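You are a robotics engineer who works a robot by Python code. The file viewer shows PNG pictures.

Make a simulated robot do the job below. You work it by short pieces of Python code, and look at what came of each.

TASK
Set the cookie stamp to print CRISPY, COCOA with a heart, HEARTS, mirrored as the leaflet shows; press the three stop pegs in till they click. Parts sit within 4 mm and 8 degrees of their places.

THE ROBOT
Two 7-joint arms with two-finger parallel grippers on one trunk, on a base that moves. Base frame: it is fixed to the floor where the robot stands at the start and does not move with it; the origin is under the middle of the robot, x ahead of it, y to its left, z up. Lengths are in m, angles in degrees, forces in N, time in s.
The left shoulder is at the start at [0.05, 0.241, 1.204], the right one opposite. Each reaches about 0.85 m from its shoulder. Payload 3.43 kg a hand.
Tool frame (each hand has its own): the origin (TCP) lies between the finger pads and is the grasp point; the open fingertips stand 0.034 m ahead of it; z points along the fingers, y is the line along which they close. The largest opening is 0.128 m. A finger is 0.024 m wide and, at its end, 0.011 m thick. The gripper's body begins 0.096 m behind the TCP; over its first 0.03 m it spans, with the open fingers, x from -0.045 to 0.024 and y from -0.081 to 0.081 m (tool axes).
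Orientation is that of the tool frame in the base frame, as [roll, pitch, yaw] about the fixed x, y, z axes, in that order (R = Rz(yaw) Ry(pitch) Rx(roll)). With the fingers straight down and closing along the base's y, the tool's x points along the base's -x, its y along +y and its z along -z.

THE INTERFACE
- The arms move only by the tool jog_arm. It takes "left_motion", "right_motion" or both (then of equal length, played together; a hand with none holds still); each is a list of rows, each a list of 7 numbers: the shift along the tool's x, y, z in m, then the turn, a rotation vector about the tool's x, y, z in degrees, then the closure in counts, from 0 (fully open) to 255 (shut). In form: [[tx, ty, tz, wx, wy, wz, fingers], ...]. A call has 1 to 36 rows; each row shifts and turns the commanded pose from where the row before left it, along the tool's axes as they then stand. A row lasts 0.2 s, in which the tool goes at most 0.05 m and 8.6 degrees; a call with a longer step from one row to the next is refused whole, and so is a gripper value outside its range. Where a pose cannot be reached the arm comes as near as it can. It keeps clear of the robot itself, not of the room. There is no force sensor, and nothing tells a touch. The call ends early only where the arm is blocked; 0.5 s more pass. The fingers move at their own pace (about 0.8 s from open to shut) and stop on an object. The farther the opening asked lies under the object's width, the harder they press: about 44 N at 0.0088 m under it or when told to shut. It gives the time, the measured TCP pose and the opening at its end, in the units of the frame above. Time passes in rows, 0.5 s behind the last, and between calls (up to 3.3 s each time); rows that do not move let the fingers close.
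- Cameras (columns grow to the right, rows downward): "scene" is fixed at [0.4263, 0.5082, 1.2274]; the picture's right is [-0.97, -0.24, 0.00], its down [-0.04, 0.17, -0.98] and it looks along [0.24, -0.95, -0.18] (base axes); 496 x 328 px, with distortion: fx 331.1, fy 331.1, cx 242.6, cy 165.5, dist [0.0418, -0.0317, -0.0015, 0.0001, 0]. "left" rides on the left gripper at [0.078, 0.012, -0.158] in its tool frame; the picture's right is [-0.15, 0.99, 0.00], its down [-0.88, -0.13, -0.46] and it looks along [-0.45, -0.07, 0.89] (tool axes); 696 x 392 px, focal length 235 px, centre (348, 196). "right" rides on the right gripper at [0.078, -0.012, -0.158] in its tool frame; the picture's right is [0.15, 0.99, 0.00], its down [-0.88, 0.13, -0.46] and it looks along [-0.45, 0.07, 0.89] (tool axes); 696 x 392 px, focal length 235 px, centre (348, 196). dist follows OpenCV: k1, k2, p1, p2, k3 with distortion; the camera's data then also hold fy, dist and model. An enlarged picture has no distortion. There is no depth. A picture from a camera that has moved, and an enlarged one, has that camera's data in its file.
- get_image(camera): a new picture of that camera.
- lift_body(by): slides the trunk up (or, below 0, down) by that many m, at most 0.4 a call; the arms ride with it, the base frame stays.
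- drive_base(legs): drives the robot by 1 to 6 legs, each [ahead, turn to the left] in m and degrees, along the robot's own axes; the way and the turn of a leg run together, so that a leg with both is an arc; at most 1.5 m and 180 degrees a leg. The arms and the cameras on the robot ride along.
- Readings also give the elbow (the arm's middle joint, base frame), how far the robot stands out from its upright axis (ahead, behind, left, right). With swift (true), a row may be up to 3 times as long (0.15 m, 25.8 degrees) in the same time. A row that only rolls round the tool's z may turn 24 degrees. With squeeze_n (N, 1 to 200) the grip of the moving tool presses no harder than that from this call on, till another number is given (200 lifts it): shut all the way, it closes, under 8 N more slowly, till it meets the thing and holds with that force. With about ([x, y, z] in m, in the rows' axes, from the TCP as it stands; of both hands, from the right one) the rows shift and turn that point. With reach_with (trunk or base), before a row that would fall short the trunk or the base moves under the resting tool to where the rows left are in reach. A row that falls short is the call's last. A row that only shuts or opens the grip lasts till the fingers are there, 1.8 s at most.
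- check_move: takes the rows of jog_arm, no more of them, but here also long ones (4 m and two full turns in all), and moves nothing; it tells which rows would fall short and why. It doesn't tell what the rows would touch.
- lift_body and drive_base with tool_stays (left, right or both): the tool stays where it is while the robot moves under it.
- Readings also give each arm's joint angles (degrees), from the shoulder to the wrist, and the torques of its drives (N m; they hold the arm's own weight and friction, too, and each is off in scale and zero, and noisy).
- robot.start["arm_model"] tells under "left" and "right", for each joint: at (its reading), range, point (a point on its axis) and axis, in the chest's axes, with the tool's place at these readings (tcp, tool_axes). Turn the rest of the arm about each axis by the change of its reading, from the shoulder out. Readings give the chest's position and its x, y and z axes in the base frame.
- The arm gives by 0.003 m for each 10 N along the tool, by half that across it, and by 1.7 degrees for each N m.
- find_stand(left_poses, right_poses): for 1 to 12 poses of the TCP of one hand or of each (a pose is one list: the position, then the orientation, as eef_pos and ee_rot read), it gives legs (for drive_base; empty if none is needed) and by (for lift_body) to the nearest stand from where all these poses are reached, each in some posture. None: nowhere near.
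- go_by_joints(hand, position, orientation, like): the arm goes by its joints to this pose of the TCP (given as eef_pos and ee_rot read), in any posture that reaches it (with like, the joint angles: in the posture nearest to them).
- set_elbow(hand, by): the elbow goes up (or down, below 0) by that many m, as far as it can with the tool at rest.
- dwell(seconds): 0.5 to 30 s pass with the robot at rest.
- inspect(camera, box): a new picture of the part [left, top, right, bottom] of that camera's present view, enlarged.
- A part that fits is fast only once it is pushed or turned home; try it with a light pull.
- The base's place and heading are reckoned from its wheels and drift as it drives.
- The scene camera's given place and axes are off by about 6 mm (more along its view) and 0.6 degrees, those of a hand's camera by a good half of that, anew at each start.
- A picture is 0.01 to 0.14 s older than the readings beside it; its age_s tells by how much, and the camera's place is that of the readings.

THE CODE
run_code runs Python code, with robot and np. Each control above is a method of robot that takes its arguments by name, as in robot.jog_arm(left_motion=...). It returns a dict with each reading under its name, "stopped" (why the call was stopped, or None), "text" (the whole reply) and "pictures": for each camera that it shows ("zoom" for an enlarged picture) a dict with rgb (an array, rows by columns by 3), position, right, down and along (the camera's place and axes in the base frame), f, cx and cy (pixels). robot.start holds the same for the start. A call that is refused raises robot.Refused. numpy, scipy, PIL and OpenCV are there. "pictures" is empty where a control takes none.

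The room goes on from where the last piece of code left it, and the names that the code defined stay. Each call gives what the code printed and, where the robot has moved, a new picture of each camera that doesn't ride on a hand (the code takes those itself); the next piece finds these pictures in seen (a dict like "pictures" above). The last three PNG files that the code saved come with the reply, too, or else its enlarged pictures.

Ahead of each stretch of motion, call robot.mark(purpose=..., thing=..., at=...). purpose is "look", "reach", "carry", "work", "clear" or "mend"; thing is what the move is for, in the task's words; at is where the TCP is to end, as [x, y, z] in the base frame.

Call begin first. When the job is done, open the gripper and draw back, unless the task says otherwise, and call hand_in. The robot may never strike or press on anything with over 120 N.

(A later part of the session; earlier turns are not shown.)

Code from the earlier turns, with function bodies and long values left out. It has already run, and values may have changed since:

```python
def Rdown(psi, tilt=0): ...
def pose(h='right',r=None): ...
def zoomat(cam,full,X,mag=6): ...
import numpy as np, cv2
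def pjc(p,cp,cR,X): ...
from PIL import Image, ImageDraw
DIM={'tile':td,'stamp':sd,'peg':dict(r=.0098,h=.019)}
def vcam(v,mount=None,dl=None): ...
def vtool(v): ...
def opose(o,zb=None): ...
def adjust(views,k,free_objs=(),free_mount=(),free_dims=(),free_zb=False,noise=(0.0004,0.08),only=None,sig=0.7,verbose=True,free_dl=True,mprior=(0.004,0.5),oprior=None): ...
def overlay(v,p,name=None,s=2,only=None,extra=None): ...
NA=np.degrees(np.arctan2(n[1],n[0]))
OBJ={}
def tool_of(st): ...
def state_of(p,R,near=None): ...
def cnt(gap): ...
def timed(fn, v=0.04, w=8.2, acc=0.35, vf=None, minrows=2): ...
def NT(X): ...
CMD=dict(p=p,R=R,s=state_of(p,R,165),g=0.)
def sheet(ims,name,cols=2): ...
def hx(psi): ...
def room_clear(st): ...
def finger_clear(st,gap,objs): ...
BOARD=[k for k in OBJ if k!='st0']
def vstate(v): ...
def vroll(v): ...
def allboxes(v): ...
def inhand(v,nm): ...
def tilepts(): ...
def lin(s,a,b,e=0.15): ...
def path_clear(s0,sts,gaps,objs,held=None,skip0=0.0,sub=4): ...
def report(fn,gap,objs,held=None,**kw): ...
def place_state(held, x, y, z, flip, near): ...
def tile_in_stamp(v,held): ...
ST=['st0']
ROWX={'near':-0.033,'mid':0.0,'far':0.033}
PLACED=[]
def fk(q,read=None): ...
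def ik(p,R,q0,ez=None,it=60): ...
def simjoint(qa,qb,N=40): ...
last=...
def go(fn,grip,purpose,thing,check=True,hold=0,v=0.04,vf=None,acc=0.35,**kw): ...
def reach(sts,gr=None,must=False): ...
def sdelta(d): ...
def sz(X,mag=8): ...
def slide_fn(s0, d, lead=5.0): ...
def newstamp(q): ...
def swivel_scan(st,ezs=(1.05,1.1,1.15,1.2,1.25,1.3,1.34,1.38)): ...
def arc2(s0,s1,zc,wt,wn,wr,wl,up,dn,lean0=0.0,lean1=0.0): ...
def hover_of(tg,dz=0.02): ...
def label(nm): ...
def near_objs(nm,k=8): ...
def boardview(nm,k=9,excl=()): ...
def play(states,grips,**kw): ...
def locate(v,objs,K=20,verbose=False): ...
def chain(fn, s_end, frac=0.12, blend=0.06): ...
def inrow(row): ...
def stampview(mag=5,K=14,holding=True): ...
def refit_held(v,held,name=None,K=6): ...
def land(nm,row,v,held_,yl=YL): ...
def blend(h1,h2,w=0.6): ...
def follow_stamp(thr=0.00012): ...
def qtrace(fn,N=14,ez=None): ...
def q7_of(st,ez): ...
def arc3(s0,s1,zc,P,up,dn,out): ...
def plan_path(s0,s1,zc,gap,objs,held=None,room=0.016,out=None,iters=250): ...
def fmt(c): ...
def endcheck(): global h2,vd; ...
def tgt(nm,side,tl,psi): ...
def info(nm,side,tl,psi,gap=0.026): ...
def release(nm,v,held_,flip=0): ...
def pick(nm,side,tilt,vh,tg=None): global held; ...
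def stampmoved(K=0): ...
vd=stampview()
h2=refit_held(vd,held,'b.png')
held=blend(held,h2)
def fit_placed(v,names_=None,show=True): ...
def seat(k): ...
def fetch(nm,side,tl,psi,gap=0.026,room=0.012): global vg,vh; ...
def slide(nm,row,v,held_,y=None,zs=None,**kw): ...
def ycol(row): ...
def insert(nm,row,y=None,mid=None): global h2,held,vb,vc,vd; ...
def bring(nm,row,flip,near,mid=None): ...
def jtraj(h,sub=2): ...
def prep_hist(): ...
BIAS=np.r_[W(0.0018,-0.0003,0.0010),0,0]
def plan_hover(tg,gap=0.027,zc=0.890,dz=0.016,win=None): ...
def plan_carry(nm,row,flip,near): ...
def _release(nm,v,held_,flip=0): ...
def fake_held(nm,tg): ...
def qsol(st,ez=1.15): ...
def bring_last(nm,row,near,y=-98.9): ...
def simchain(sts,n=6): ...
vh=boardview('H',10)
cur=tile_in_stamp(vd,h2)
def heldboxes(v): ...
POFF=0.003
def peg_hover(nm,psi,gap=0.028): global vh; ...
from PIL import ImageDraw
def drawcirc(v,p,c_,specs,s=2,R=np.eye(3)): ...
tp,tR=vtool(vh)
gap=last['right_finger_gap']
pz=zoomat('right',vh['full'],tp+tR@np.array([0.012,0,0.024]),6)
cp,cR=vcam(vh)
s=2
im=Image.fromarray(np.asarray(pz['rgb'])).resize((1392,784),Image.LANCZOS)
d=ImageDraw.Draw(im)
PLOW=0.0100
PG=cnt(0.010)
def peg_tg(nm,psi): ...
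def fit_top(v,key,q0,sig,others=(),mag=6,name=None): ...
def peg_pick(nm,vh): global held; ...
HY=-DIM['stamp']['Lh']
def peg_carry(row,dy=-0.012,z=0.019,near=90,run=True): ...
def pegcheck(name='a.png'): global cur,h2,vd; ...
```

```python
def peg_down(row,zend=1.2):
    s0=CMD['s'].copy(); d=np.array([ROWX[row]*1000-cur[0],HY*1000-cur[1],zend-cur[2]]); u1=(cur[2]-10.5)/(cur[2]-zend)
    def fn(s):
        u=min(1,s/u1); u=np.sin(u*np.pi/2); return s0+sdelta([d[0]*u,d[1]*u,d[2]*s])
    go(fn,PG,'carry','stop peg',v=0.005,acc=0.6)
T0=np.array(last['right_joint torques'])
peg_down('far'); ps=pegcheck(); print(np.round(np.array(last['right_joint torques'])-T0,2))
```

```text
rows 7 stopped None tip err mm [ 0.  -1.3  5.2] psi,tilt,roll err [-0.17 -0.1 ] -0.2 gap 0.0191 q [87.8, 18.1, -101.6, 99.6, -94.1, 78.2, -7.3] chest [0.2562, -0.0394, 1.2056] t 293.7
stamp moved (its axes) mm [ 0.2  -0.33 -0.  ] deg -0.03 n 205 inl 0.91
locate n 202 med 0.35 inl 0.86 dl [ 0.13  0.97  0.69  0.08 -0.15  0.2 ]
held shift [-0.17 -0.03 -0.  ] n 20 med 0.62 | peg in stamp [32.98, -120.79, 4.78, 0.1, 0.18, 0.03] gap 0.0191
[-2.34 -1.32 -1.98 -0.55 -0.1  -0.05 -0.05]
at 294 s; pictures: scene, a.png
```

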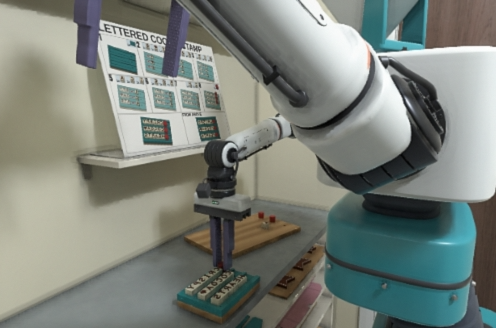

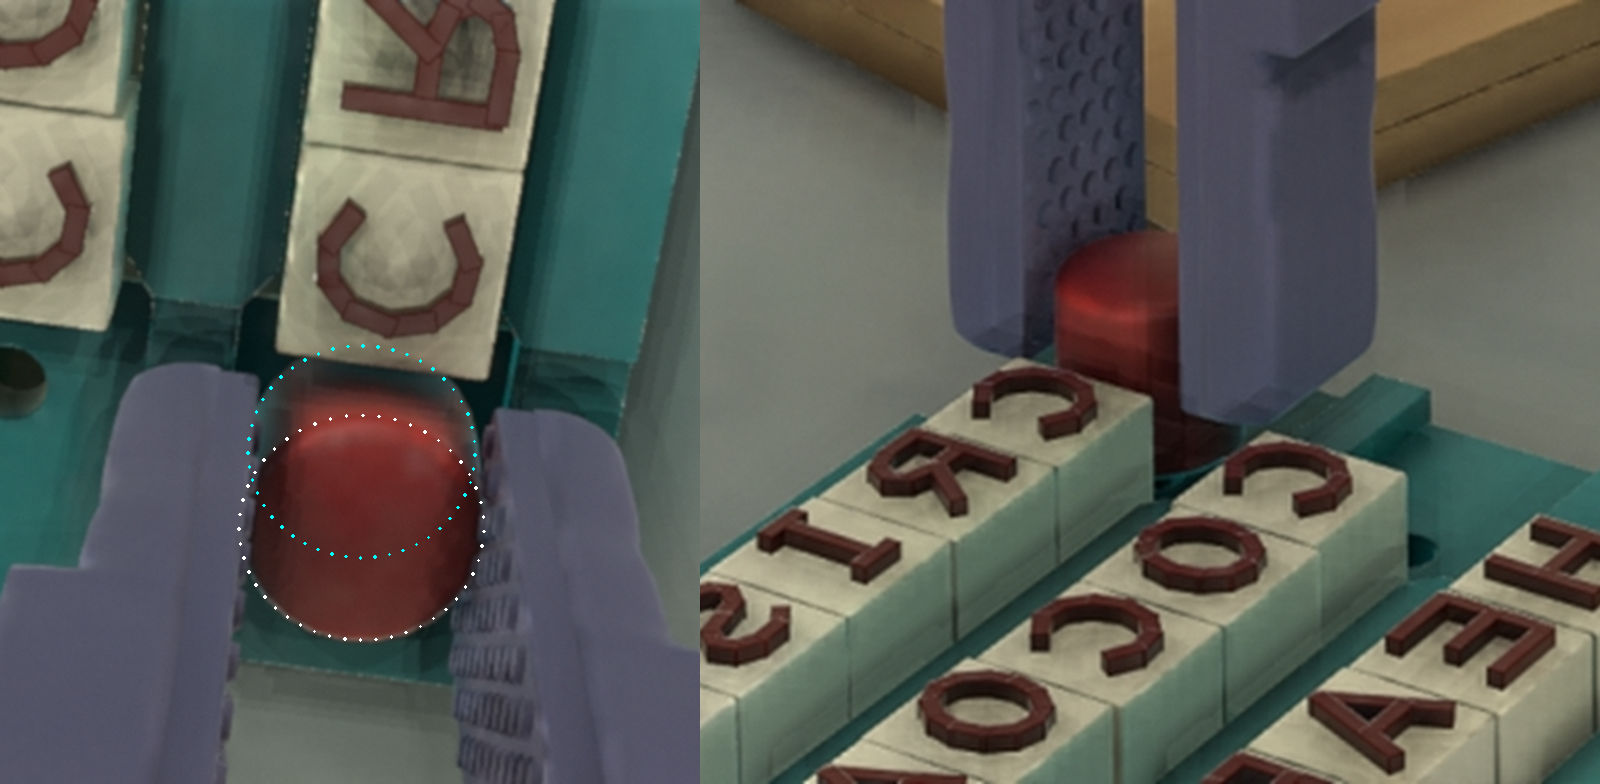

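```python
def peg_press(d,n=4):
    s0=CMD['s'].copy(); sts=[s0-[0,0,d*(1-np.cos(np.pi*(i+1)/n))/2,0,0] for i in range(n)]
    robot.mark(purpose='work',thing='press the stop peg in till it clicks',at=tool_of(sts[-1])[0].tolist()); return play(sts,[PG]*n)
peg_press(0.006); ps=pegcheck(); print(np.round(np.array(last['right_joint torques'])-T0,2))
```

```text
rows 4 stopped None tip err mm [ 0.8 -1.6  6.4] psi,tilt,roll err [-0.07  0.  ] -0.3 gap 0.0191 q [87.3, 17.8, -101.8, 99.1, -94.3, 78.0, -7.6] chest [0.256, -0.0383, 1.2049] t 294.6
stamp moved (its axes) mm [ 0.05 -0.03 -0.  ] deg -0.02 n 205 inl 0.96
locate n 203 med 0.36 inl 0.84 dl [ 0.28  1.17  0.75  0.1  -0.13  0.13]
held shift [-0.25 -0.02 -0.  ] n 16 med 0.3 | peg in stamp [33.01, -120.82, 0.77, -0.05, 0.03, 0.09] gap 0.0191
[-3.15  0.22 -2.77 -1.15 -0.75 -0.23 -0.09]
at 295 s; pictures: scene, a.png
```

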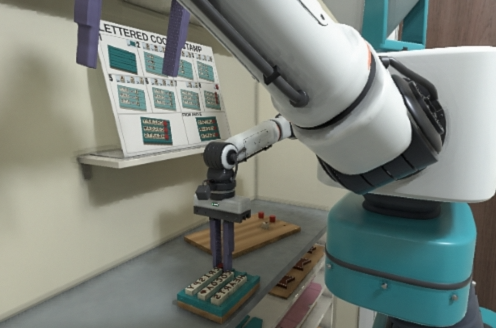

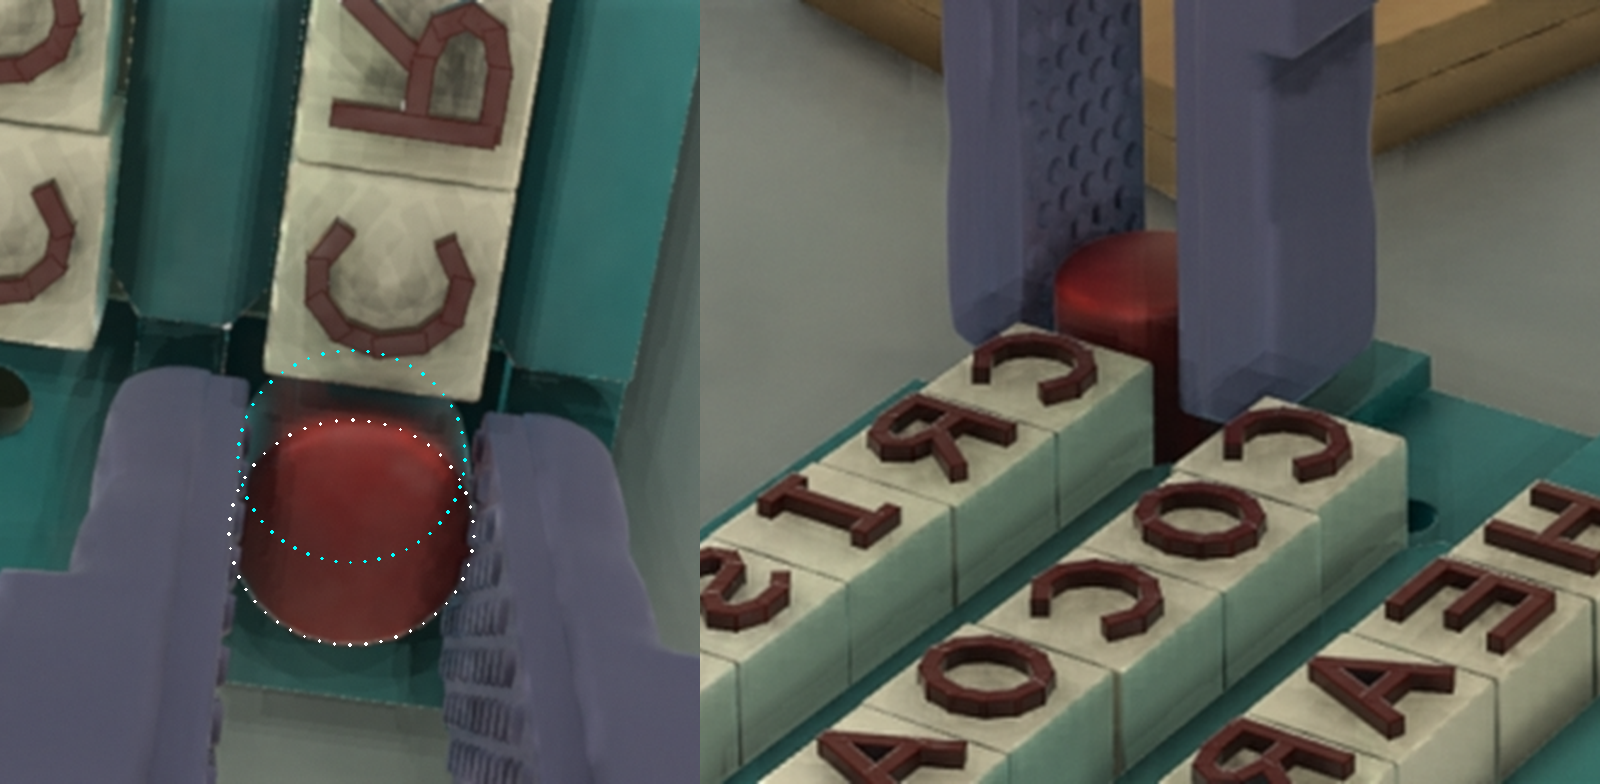

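```python
def holepos(row,z=0.0):
    c_,R=opose(OBJ[ST[0]]); return c_+R@np.array([ROWX[row],HY,z])
XF=holepos('far',0.012)
def fixedshot(X=None,mag=12): return np.asarray(sz(XF if X is None else X,mag)['rgb']).copy()
fa=fixedshot()
peg_press(0.004,3); ps=pegcheck(); print(np.round(np.array(last['right_joint torques'])-T0,2))
fb=fixedshot()
im=Image.new('RGB',(1500,900))
for i,f in enumerate((fa,fb)):
    j=Image.fromarray(f); j=j.resize((j.width*3,j.height*3),Image.LANCZOS); x0=(j.width-750)//2; im.paste(j.crop((x0,40,x0+750,940)),(750*i,0))
im.save('b.png')
```

```text
rows 3 stopped None tip err mm [ 0.8 -1.6 10.2] psi,tilt,roll err [-0.07 -0.1 ] -0.3 gap 0.0191 q [87.2, 17.9, -101.8, 98.9, -94.3, 77.9, -7.8] chest [0.2555, -0.0382, 1.205] t 295.4
stamp moved (its axes) mm [ 0.05 -0.03 -0.  ] deg -0.02 n 205 inl 0.97
locate n 201 med 0.36 inl 0.84 dl [ 0.26  1.2   0.88  0.1  -0.14  0.15]
held shift [-0.24 -0.02 -0.  ] n 17 med 0.4 | peg in stamp [33.05, -120.79, 0.71, -0.04, 0.11, 0.12] gap 0.0191
[-6.47 -1.08 -5.41 -1.5  -1.26 -0.56 -0.05]
at 295 s; pictures: scene, a.png, b.png
```

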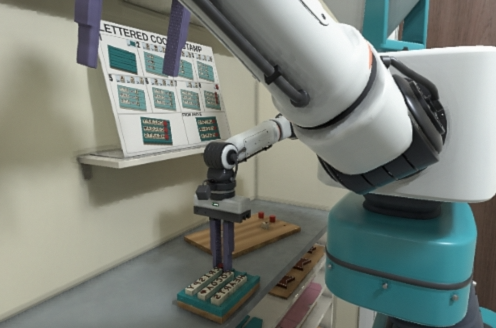

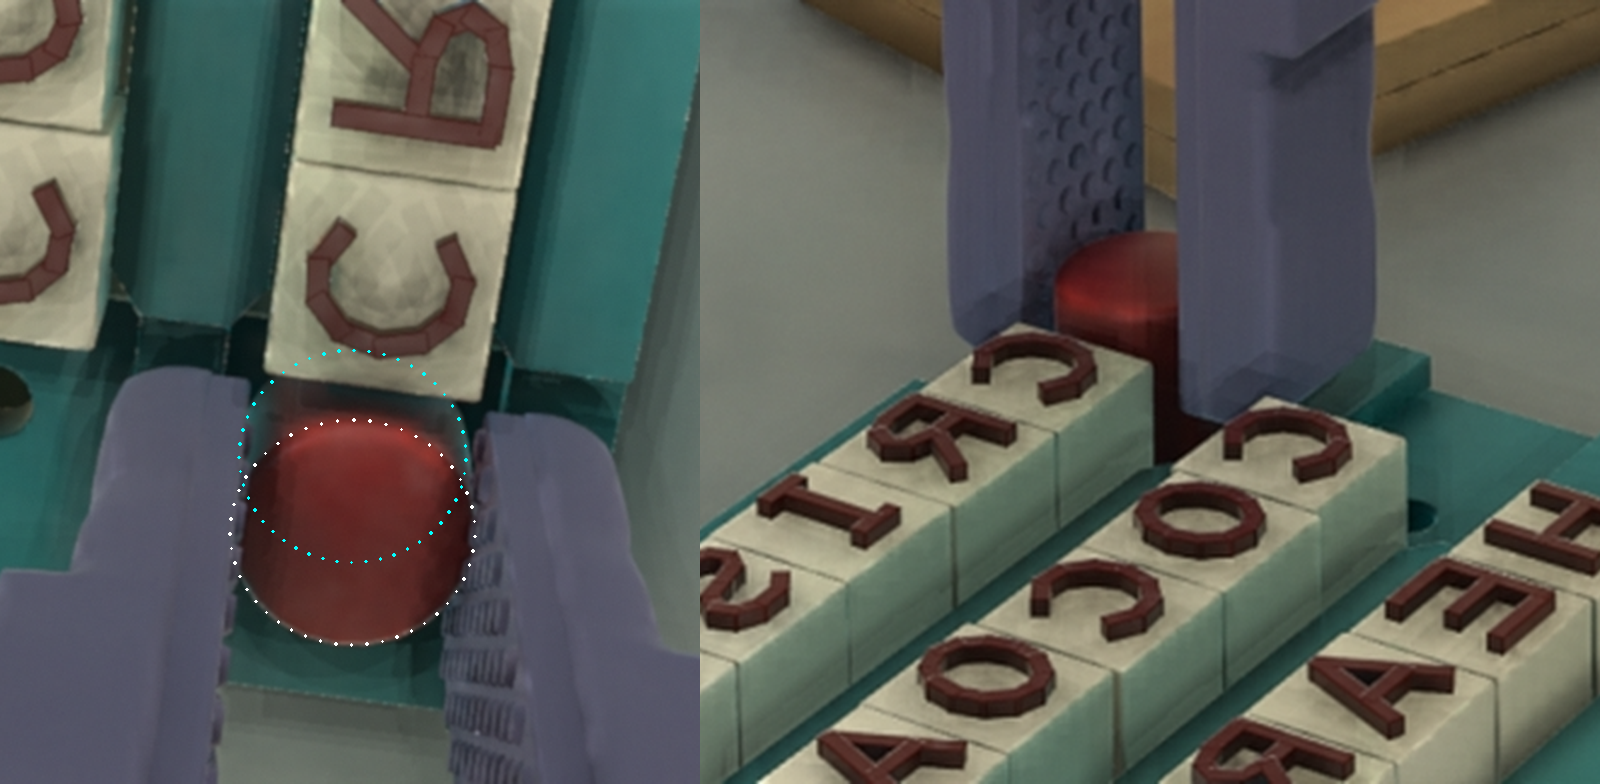

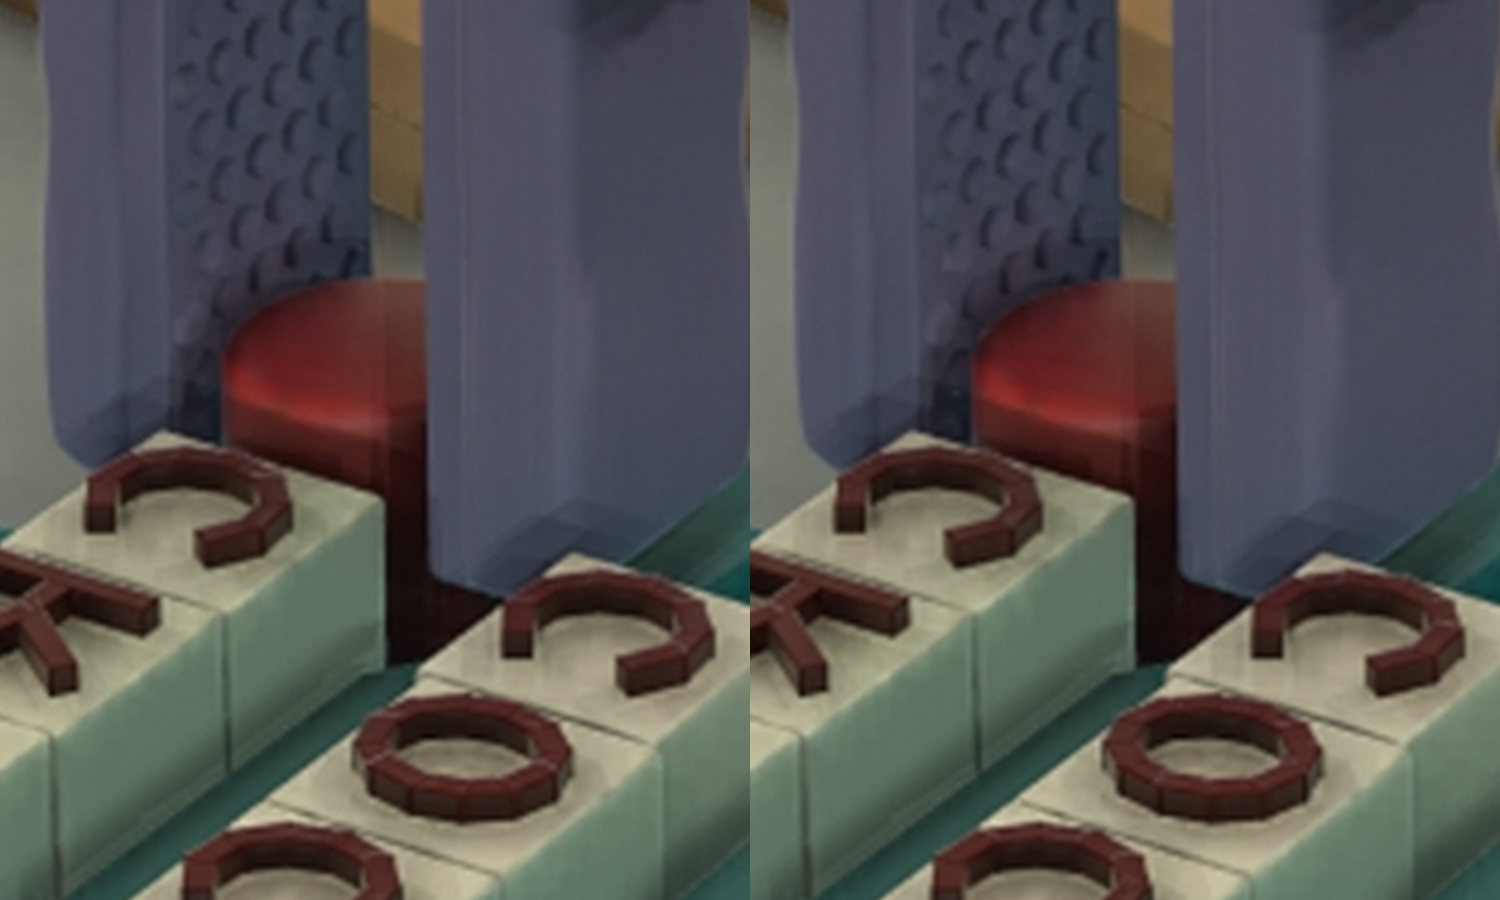

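```python
def give(): return (state_of(*pose(last,'right'))[2]-CMD['s'][2]) if False else None
def tip_err():
    p=np.array(last['right_eef_pos']); return (p-CMD['p'])*1000
print(np.round(tip_err(),1))
def peg_pull(up,n=4):
    s0=CMD['s'].copy(); sts=[s0+[0,0,up*(1-np.cos(np.pi*(i+1)/n))/2,0,0] for i in range(n)]
    robot.mark(purpose='work',thing='check the stop peg with a light pull',at=tool_of(sts[-1])[0].tolist()); return play(sts,[PG]*n)
ZSEAT=CMD['s'][2]+(tip_err()[2]-1.3)/1000
peg_pull(ZSEAT+0.003-CMD['s'][2]); fc_=fixedshot(); print(np.round(np.array(last['right_joint torques'])-T0,2))
def pair(fa,fb,name='b.png'):
    im=Image.new('RGB',(1500,900))
    for i,f in enumerate((fa,fb)):
        j=Image.fromarray(f); j=j.resize((j.width*3,j.height*3),Image.LANCZOS); x0=(j.width-750)//2; im.paste(j.crop((x0,40,x0+750,940)),(750*i,0))
    im.save(name)
pair(fb,fc_)
```

```text
[ 0.9 -1.7 10.2]
rows 4 stopped None tip err mm [ 0.6 -2.4  0.5] psi,tilt,roll err [-0.17  0.  ] -0.2 gap 0.0191 q [87.6, 18.1, -101.7, 99.5, -94.3, 78.2, -7.4] chest [0.257, -0.0385, 1.2062] t 296.6
[ 1.97 -1.56  1.37 -0.3   0.17  0.03 -0.04]
at 297 s; pictures: scene, b.png
```

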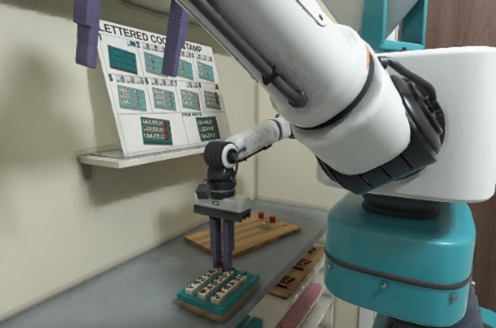

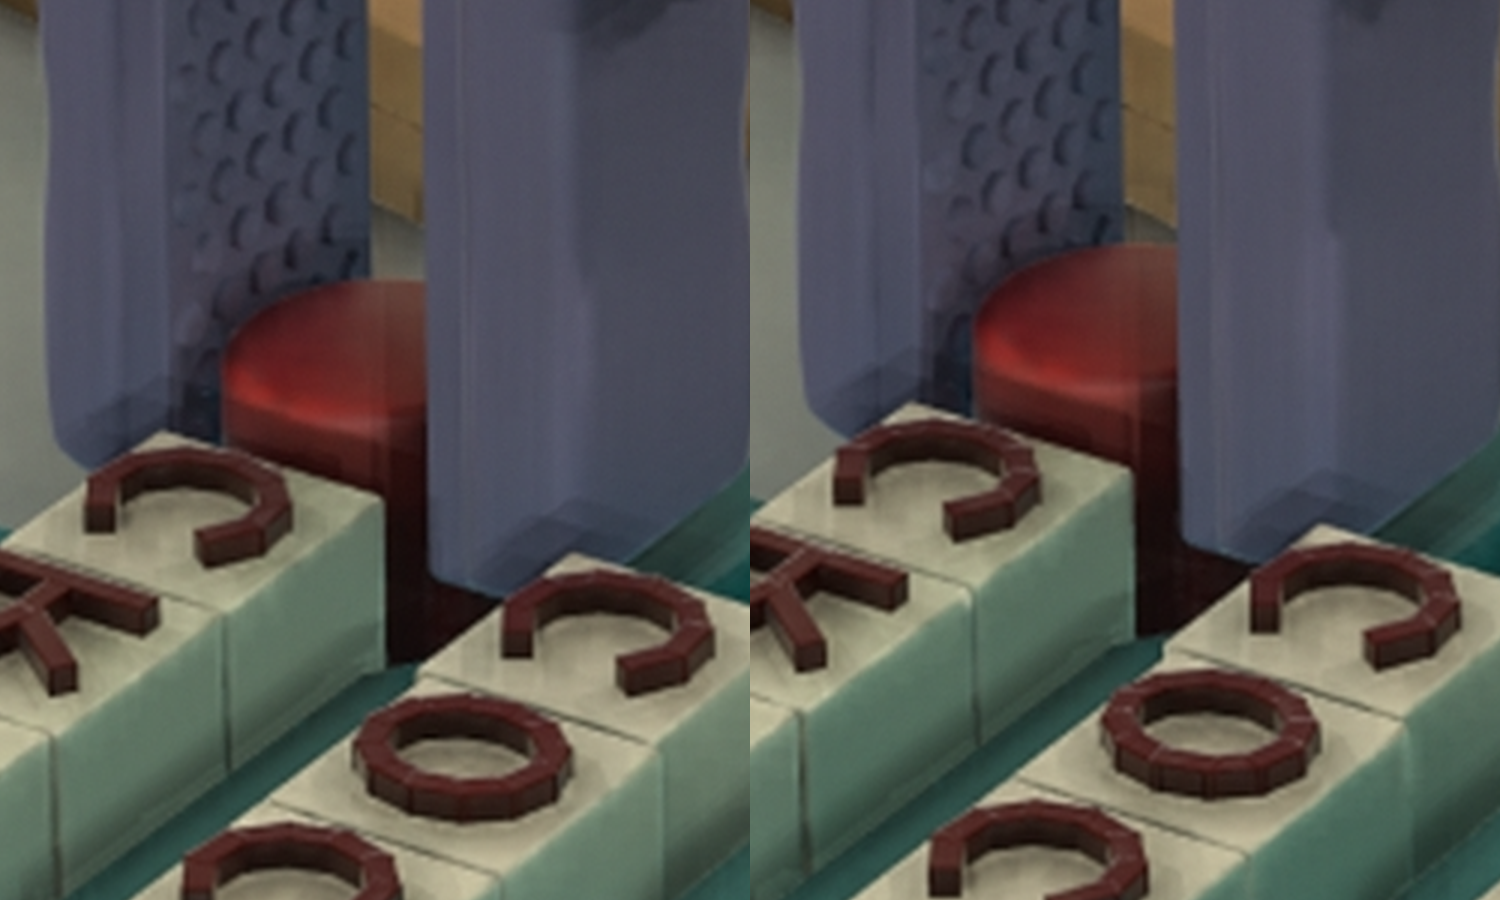

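```python
def peg_release(row,gap=0.0245):
    s0=CMD['s'].copy(); s1=s0.copy(); s1[2]=ZSEAT+0.0001; g=cnt(gap)
    robot.mark(purpose='clear',thing='stop peg',at=tool_of(s1)[0].tolist())
    play([s0+(s1-s0)*0.55,s1,s1,s1],[PG,PG,g,g],squeeze_n=18)
    follow_stamp(); k='peg_'+row; OBJ[k]=dict(kind='peg',q=np.zeros(4)); OBJ[k]['in']=[ROWX[row],HY,0]; PLACED.append(k); seat(k); print(k,np.round(OBJ[k]['q'],4))
peg_release('far')
fd=fixedshot(); pair(fb,fd)
tg=peg_tg('peg2',NA+89); fn,gf,vf,rc,prof=plan_hover(tg,0.028)
```

```text
rows 4 stopped None tip err mm [ 1.3 -1.3  0. ] psi,tilt,roll err [-0.17  0.1 ] -0.0 gap 0.0295 q [87.4, 17.9, -101.8, 99.2, -94.5, 78.0, -7.4] chest [0.2569, -0.0384, 1.2063] t 298.8
stamp moved (its axes) mm [ 0.88 -1.05 -0.  ] deg -0.02 n 177 inl 0.94
peg_far [   0.6425   -0.1824    0.8443 -106.9726]
path [0.13, 0.97, 0.13, 0.97, 0.13, 0.97, 0.13, 0.97, 0.0] room 44.4 q7max 72
rows 16 room 42.9 ('shelf', 11) objs [(1, 'peg_far'), (1, 'peg_far'), (6, 'peg_far'), (24, 'peg_far'), (21, 'peg2'), (12, 'peg2'), (8, 'peg2')]
reach True
at 299 s; pictures: scene, b.png
```

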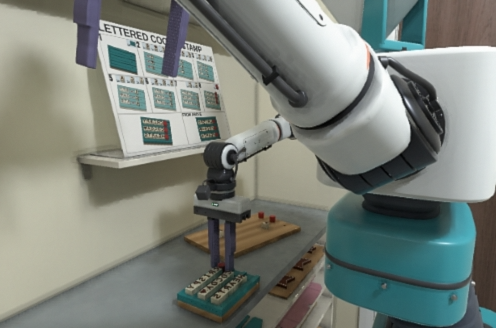

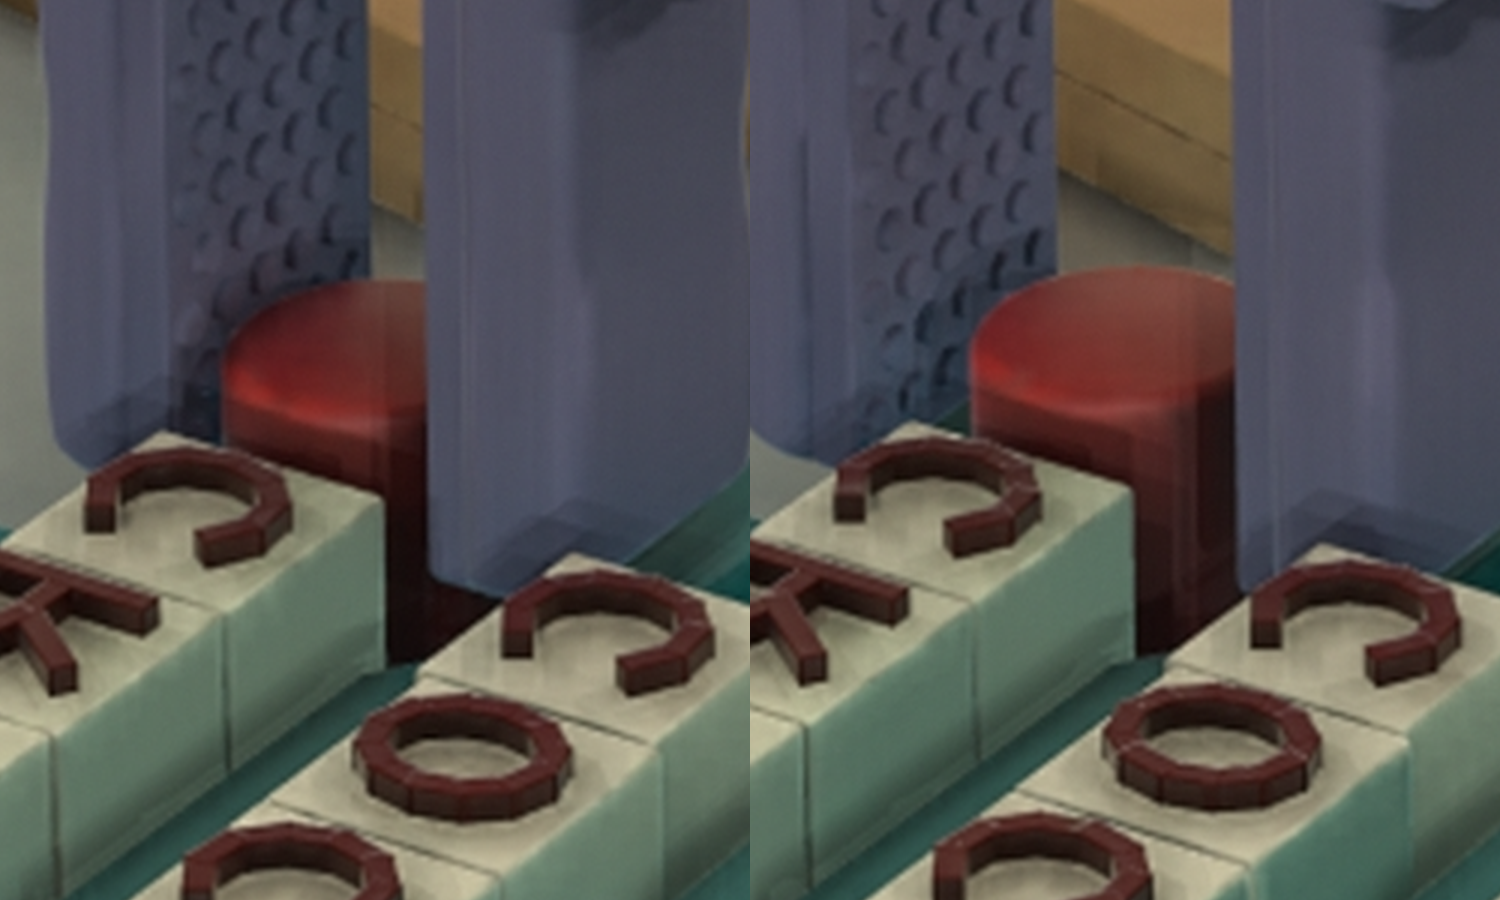

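```python
r=robot.get_image(camera='right'); print({k:r[k] for k in r if k in ('t','right_finger_gap','right_eef_pos')})
last.update({k:r[k] for k in r if k in last and k!='pictures'})
v_=follow_stamp(); vd=stampview(holding=False); print(fmt((vstate(vd)-CMD['s'])*[1e3,1e3,1e3,1,1]))
fe=fixedshot(); pair(fd,fe)
pz=zoomat('right',vd['full'],holepos('far',0.01),4); sheet([overlay(vd,pz,s=1),Image.fromarray(np.asarray(v_['pics'][0]['rgb'])).resize((600,392))],'a.png')
```

```text
{}
stamp moved (its axes) mm [-0.06  0.03 -0.  ] deg -0.01 n 201 inl 0.98
locate n 215 med 0.45 inl 0.83 dl [ 0.05  0.93  1.61  0.1  -0.13  0.2 ]
[2.31, -1.02, 1.83, -0.01, 0.01]
at 299 s; pictures: b.png, a.png
```

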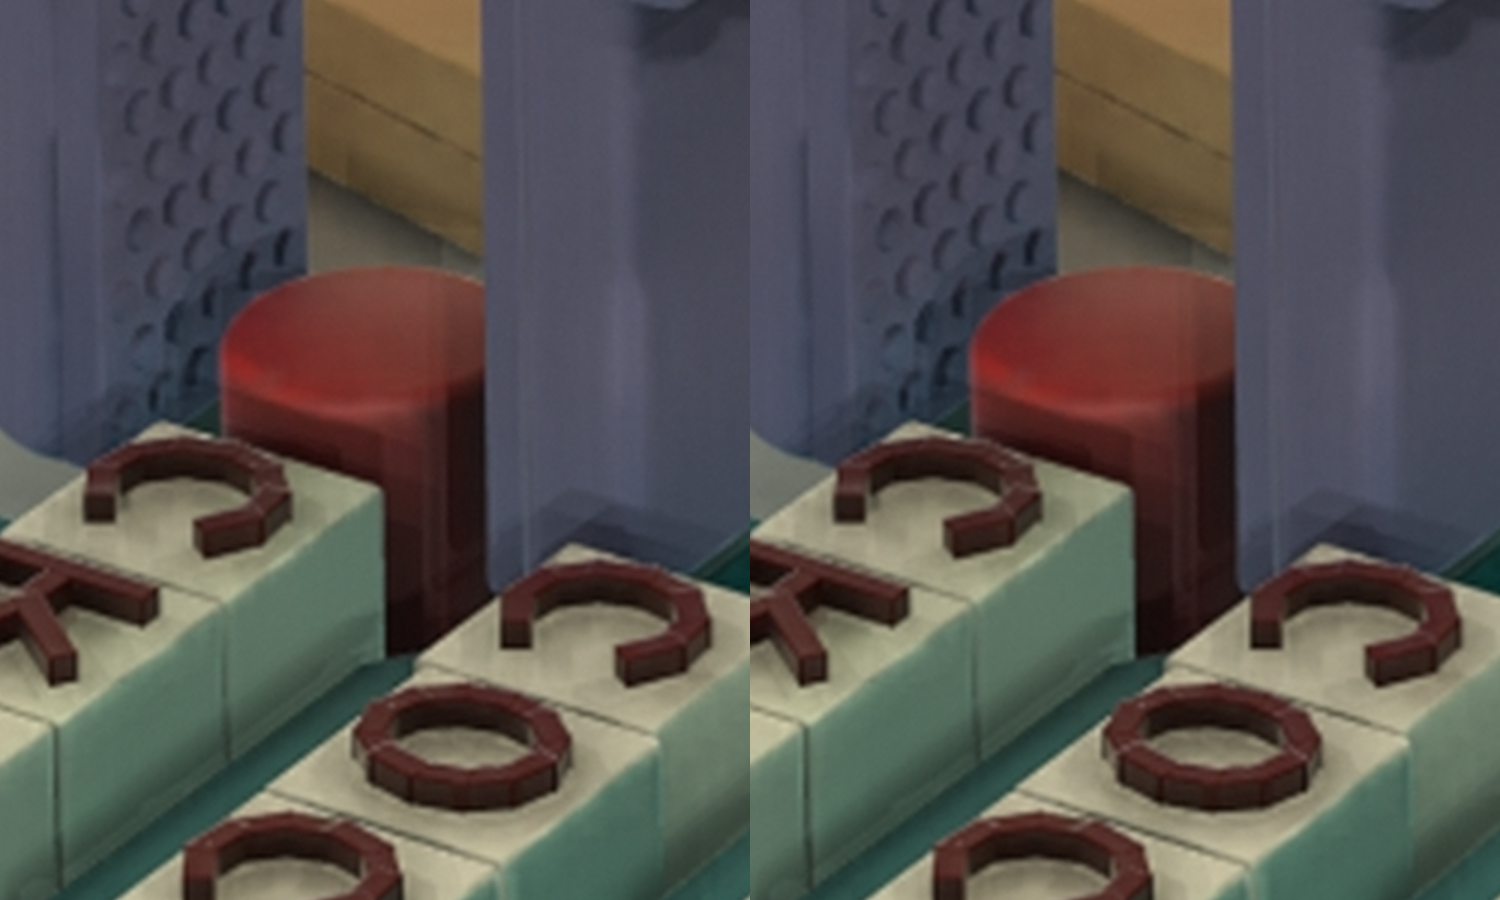

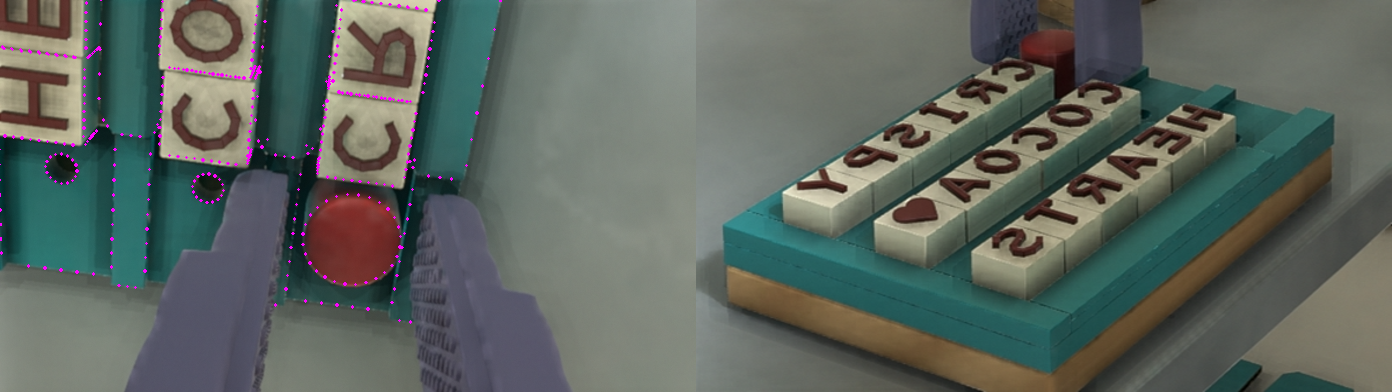

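```python
peg_hover('peg2',89); vg=peg_pick('peg2',vh)
```

```text
path [0.13, 0.97, 0.13, 0.97, 0.13, 0.97, 0.13, 0.97, 0.0] room 44.4 q7max 72
rows 16 room 42.9 ('shelf', 11) objs [(1, 'peg_far'), (1, 'peg_far'), (6, 'peg_far'), (24, 'peg_far'), (21, 'peg2'), (12, 'peg2'), (8, 'peg2')]
reach True
rows 16 stopped None tip err mm [ 1.4 -3.6  1.4] psi,tilt,roll err [ 0.15 -0.2 ] -0.1 gap 0.028 q [90.5, 66.8, -103.9, 87.3, -88.9, 76.6, -68.8] chest [0.2574, -0.039, 1.2045] t 302.5
stamp moved (its axes) mm [-0.06  0.01 -0.  ] deg -0.01 n 215 inl 0.98
locate n 103 med 0.3 inl 0.97 dl [ 0.46 -0.13 -0.2  -0.08  0.04 -0.01]
hover err [2.9, -2.61, 1.61, 0.13, -0.1]
clear of others 16.7 peg3 room 70.5
rows 6 stopped None tip err mm [ 2.7 -1.9 -0.1] psi,tilt,roll err [ 0.15 -0.3 ] -0.1 gap 0.0189 q [88.5, 66.3, -104.4, 87.1, -89.6, 74.3, -68.3] chest [0.2575, -0.039, 1.2045] t 304.0
locate n 79 med 0.33 inl 0.97 dl [-0.15 -0.83  0.49 -0.06 -0.02 -0.03]
actual-target [ 0.37  0.43 -0.66 -0.   -0.07] -0.06
held [ 2.51 -0.24 43.34] moved [-0.01  0.05  0.    0.  ] n 19 med 0.56 gap 0.0189
at 304 s; pictures: scene, a.png, b.png
```

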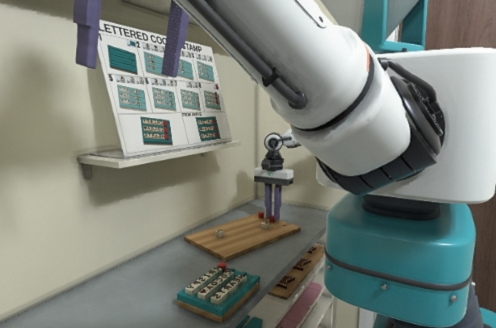

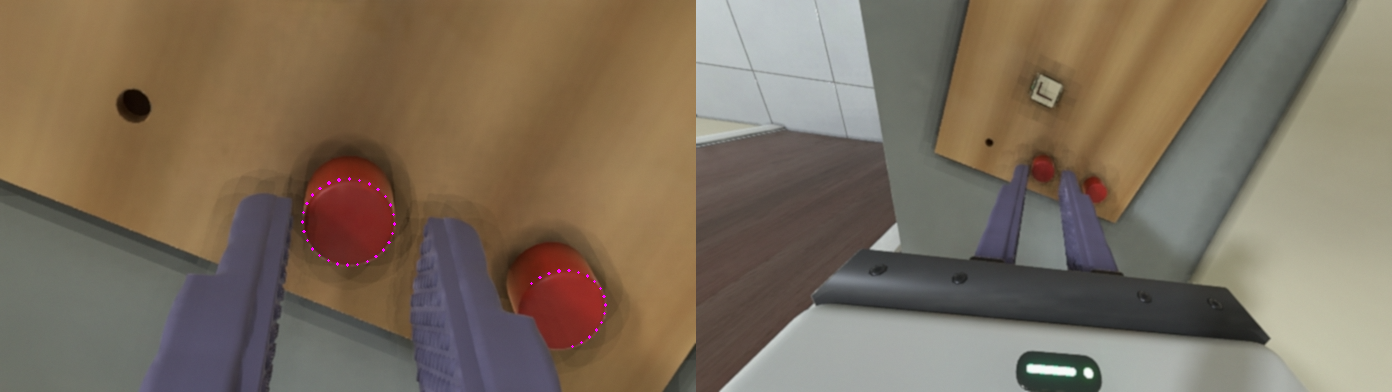

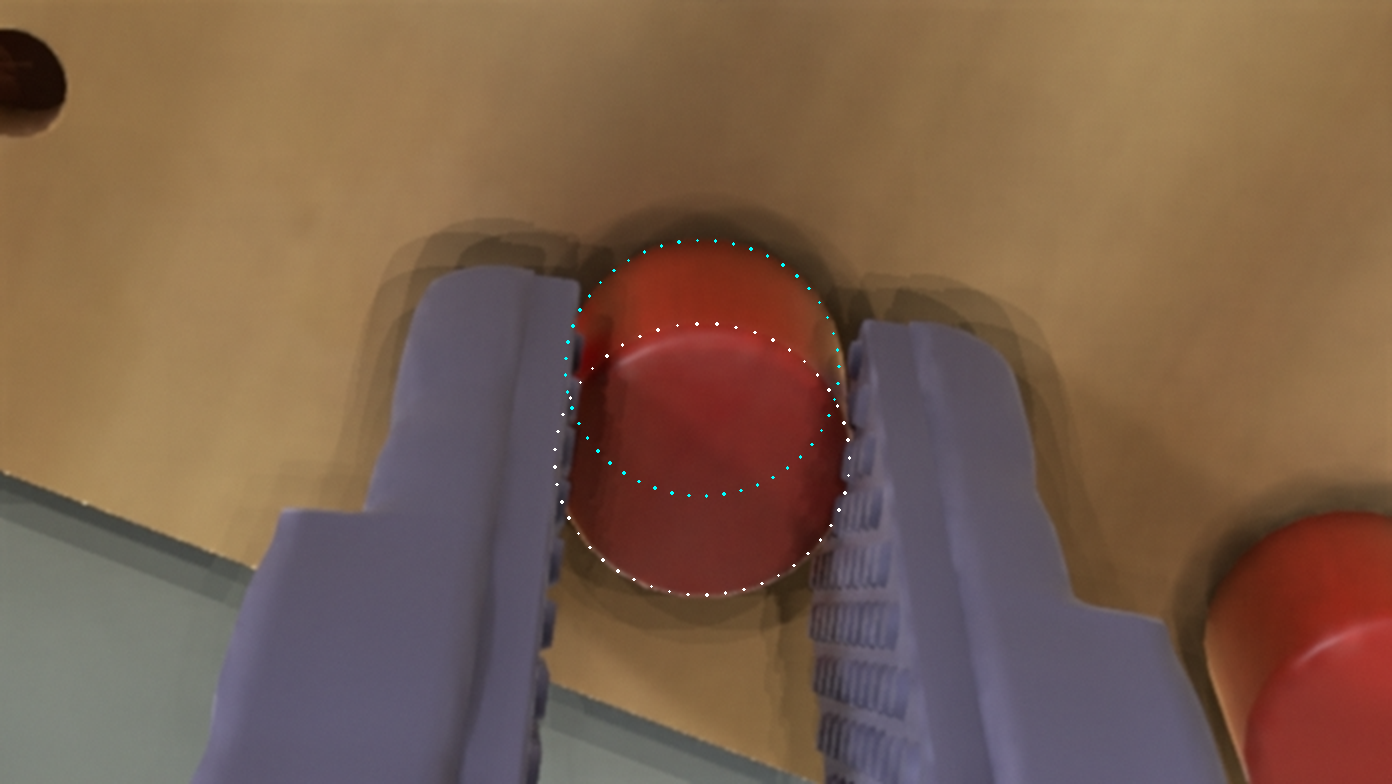

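```python
def peg_carry(row,dy=-0.008,z=0.0165,near=90,run=True):
    s0=CMD['s'].copy(); x=ROWX[row]; U=np.array([0,0,0.012,0,0])
    s1=place_state(held,x,HY+dy,z,False,NA+near)-BIAS; sp=place_state(held,x,HY+dy-0.02,z+0.009,False,NA+near)-BIAS
    s1[4]=sp[4]=0.0
    zc=max(s0[2]+0.036,sp[2]+0.002)
    f0=plan_path(s0+U,sp,zc,0.020,None,room=0.018); f1=chain(f0,s1,frac=0.07,blend=0.03)
    fn=lambda s:f1(max(0,(s-0.06)/0.94))-U*max(0,1-s/0.065)
    vf=lambda s:0.008 if s<0.065 else (0.04 if s<0.9 else 0.018)
    hp=(held[0]+held[1]@np.array([0,0,-0.007]),held[1])
    rc,prof=report(lambda s:fn(s)+BIAS,0.020,BOARD+ST+PLACED,hp,vf=vf); S=timed(fn,vf=vf)
    print('first rows',[fmt((fn(s)-s0)[:3]*1000) for s in S[:6]])
    ok=reach([fn(s) for s in S]+[s1+sdelta([0,-dy*1000,-z*1000-15])]); print('reach',ok,'psi',round(s1[3]-NA,1))
    assert ok is True and rc[0]>0.011 and min(d for d,k in prof)>0.0025
    if run: go(fn,PG,'carry','stop peg',vf=vf)
peg_carry('mid'); ps=pegcheck()
```

```text
path [0.13, 0.97, 0.13, 0.97, 0.13, 0.97, 0.13, 0.97, 0.0] room 55.8 q7max 71
rows 16 room 54.1 ('shelf', 4) objs [(22, 'peg3'), (22, 'peg3'), (22, 'peg3'), (24, 'L'), (11, 'L'), (11, 'L'), (25, 'L'), (18, 'st33'), (11, 'st33'), (7, 'st33'), (5, 'st33')]
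first rows [[0.0, 0.0, 2.07], [0.0, 0.0, 6.76], [0.0, 0.0, 17.79], [1.32, 25.15, 35.94], [3.32, 63.14, 36.42], [5.31, 101.13, 36.42]]
reach True psi 89.7
rows 16 stopped None tip err mm [ 3.5 -2.7  1.1] psi,tilt,roll err [0.07 0.  ] 0.1 gap 0.0189 q [88.5, 20.7, -100.8, 107.7, -94.8, 79.7, -2.0] chest [0.257, -0.0387, 1.2061] t 307.8
stamp moved (its axes) mm [-0.08  0.03 -0.  ] deg -0.0 n 213 inl 0.96
locate n 200 med 0.37 inl 0.8 dl [-0.29  0.94  0.41  0.08 -0.04  0.05]
held shift [0.05 0.08 0.  ] n 20 med 0.31 | peg in stamp [1.73, -128.35, 16.84, 0.1, -0.06, 0.07] gap 0.0189
at 308 s; pictures: scene, a.png
```

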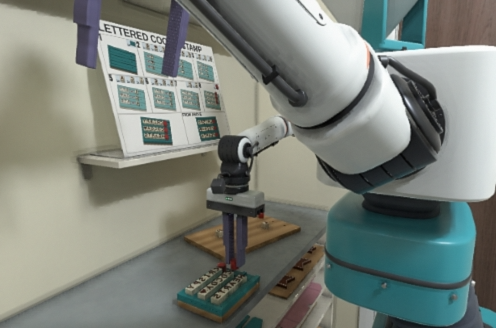

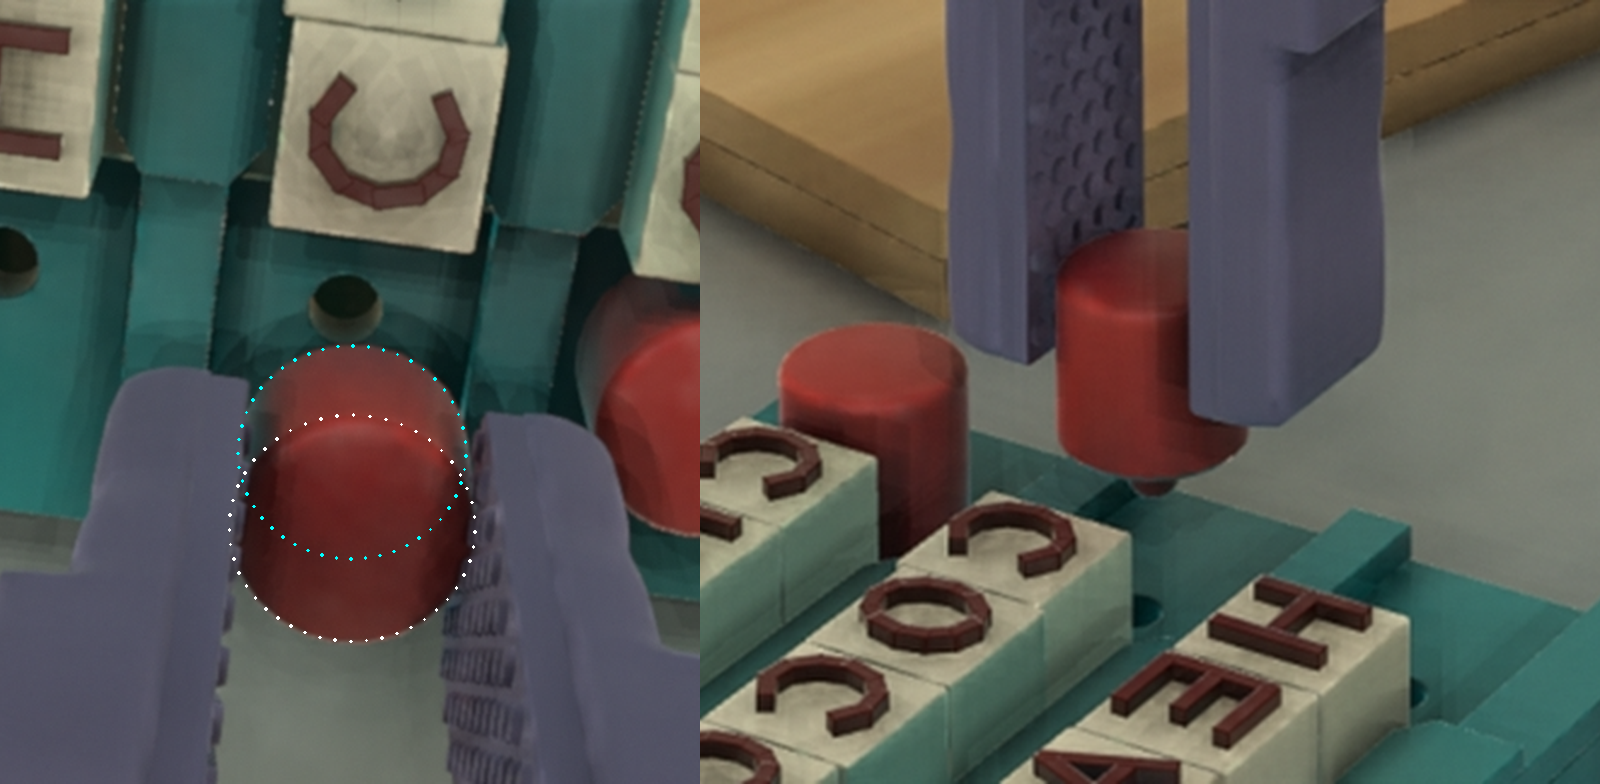

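```python
def peg_down(row,zend=3.2):
    s0=CMD['s'].copy(); d=np.array([(ROWX[row]*1000-cur[0])*0.9,HY*1000-cur[1],zend-cur[2]]); u1=(cur[2]-11.0)/(cur[2]-zend)
    def fn(s):
        u=min(1,s/u1); u=np.sin(u*np.pi/2); return s0+sdelta([d[0]*u,d[1]*u,d[2]*s])
    go(fn,PG,'carry','stop peg',v=0.005,acc=0.6)
T0=np.array(last['right_joint torques'])
peg_down('mid'); ps=pegcheck('c.png')
assert abs(cur[0]-ROWX['mid']*1000)<0.7 and abs(cur[1]-HY*1000)<0.9 and cur[2]<5.8
ZSEAT=CMD['s'][2]+(tip_err()[2]-1.0-(cur[2]-0.75))/1000
peg_press(CMD['s'][2]-(ZSEAT-0.0075),4); ps=pegcheck(); print(np.round(np.array(last['right_joint torques'])-T0,2))
XF=holepos('mid',0.012); fb=fixedshot()
```

```text
rows 5 stopped None tip err mm [ 2.6 -3.3  2.3] psi,tilt,roll err [0.07 0.1 ] -0.0 gap 0.0189 q [87.3, 19.0, -101.5, 106.4, -96.0, 79.0, -1.4] chest [0.2565, -0.0388, 1.2062] t 309.0
stamp moved (its axes) mm [-0.08 -0.3  -0.  ] deg 0.14 n 182 inl 0.94
locate n 183 med 0.46 inl 0.78 dl [-0.08  0.81  0.75  0.06  0.09  0.05]
held shift [-0.11  0.09 -0.  ] n 20 med 0.59 | peg in stamp [-0.04, -120.57, 5.7, -0.11, -0.16, -0.09] gap 0.0189
rows 4 stopped None tip err mm [ 2.3 -2.8  9.4] psi,tilt,roll err [-0.03  0.3 ] 0.2 gap 0.0189 q [86.8, 18.8, -101.9, 106.1, -96.7, 78.7, -1.2] chest [0.2554, -0.0392, 1.2062] t 309.9
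stamp moved (its axes) mm [ 0.01 -0.06 -0.  ] deg -0.02 n 186 inl 0.94
locate n 164 med 0.57 inl 0.73 dl [-0.2   0.12 -0.54  0.03  0.09  0.13]
held shift [-0.15  0.06  0.  ] n 19 med 0.66 | peg in stamp [-0.41, -121.22, -0.98, 0.14, -0.36, -0.05] gap 0.0189
[-6.29 -1.67 -4.45 -0.62 -0.51 -0.96  0.02]
at 310 s; pictures: scene, c.png, a.png
```

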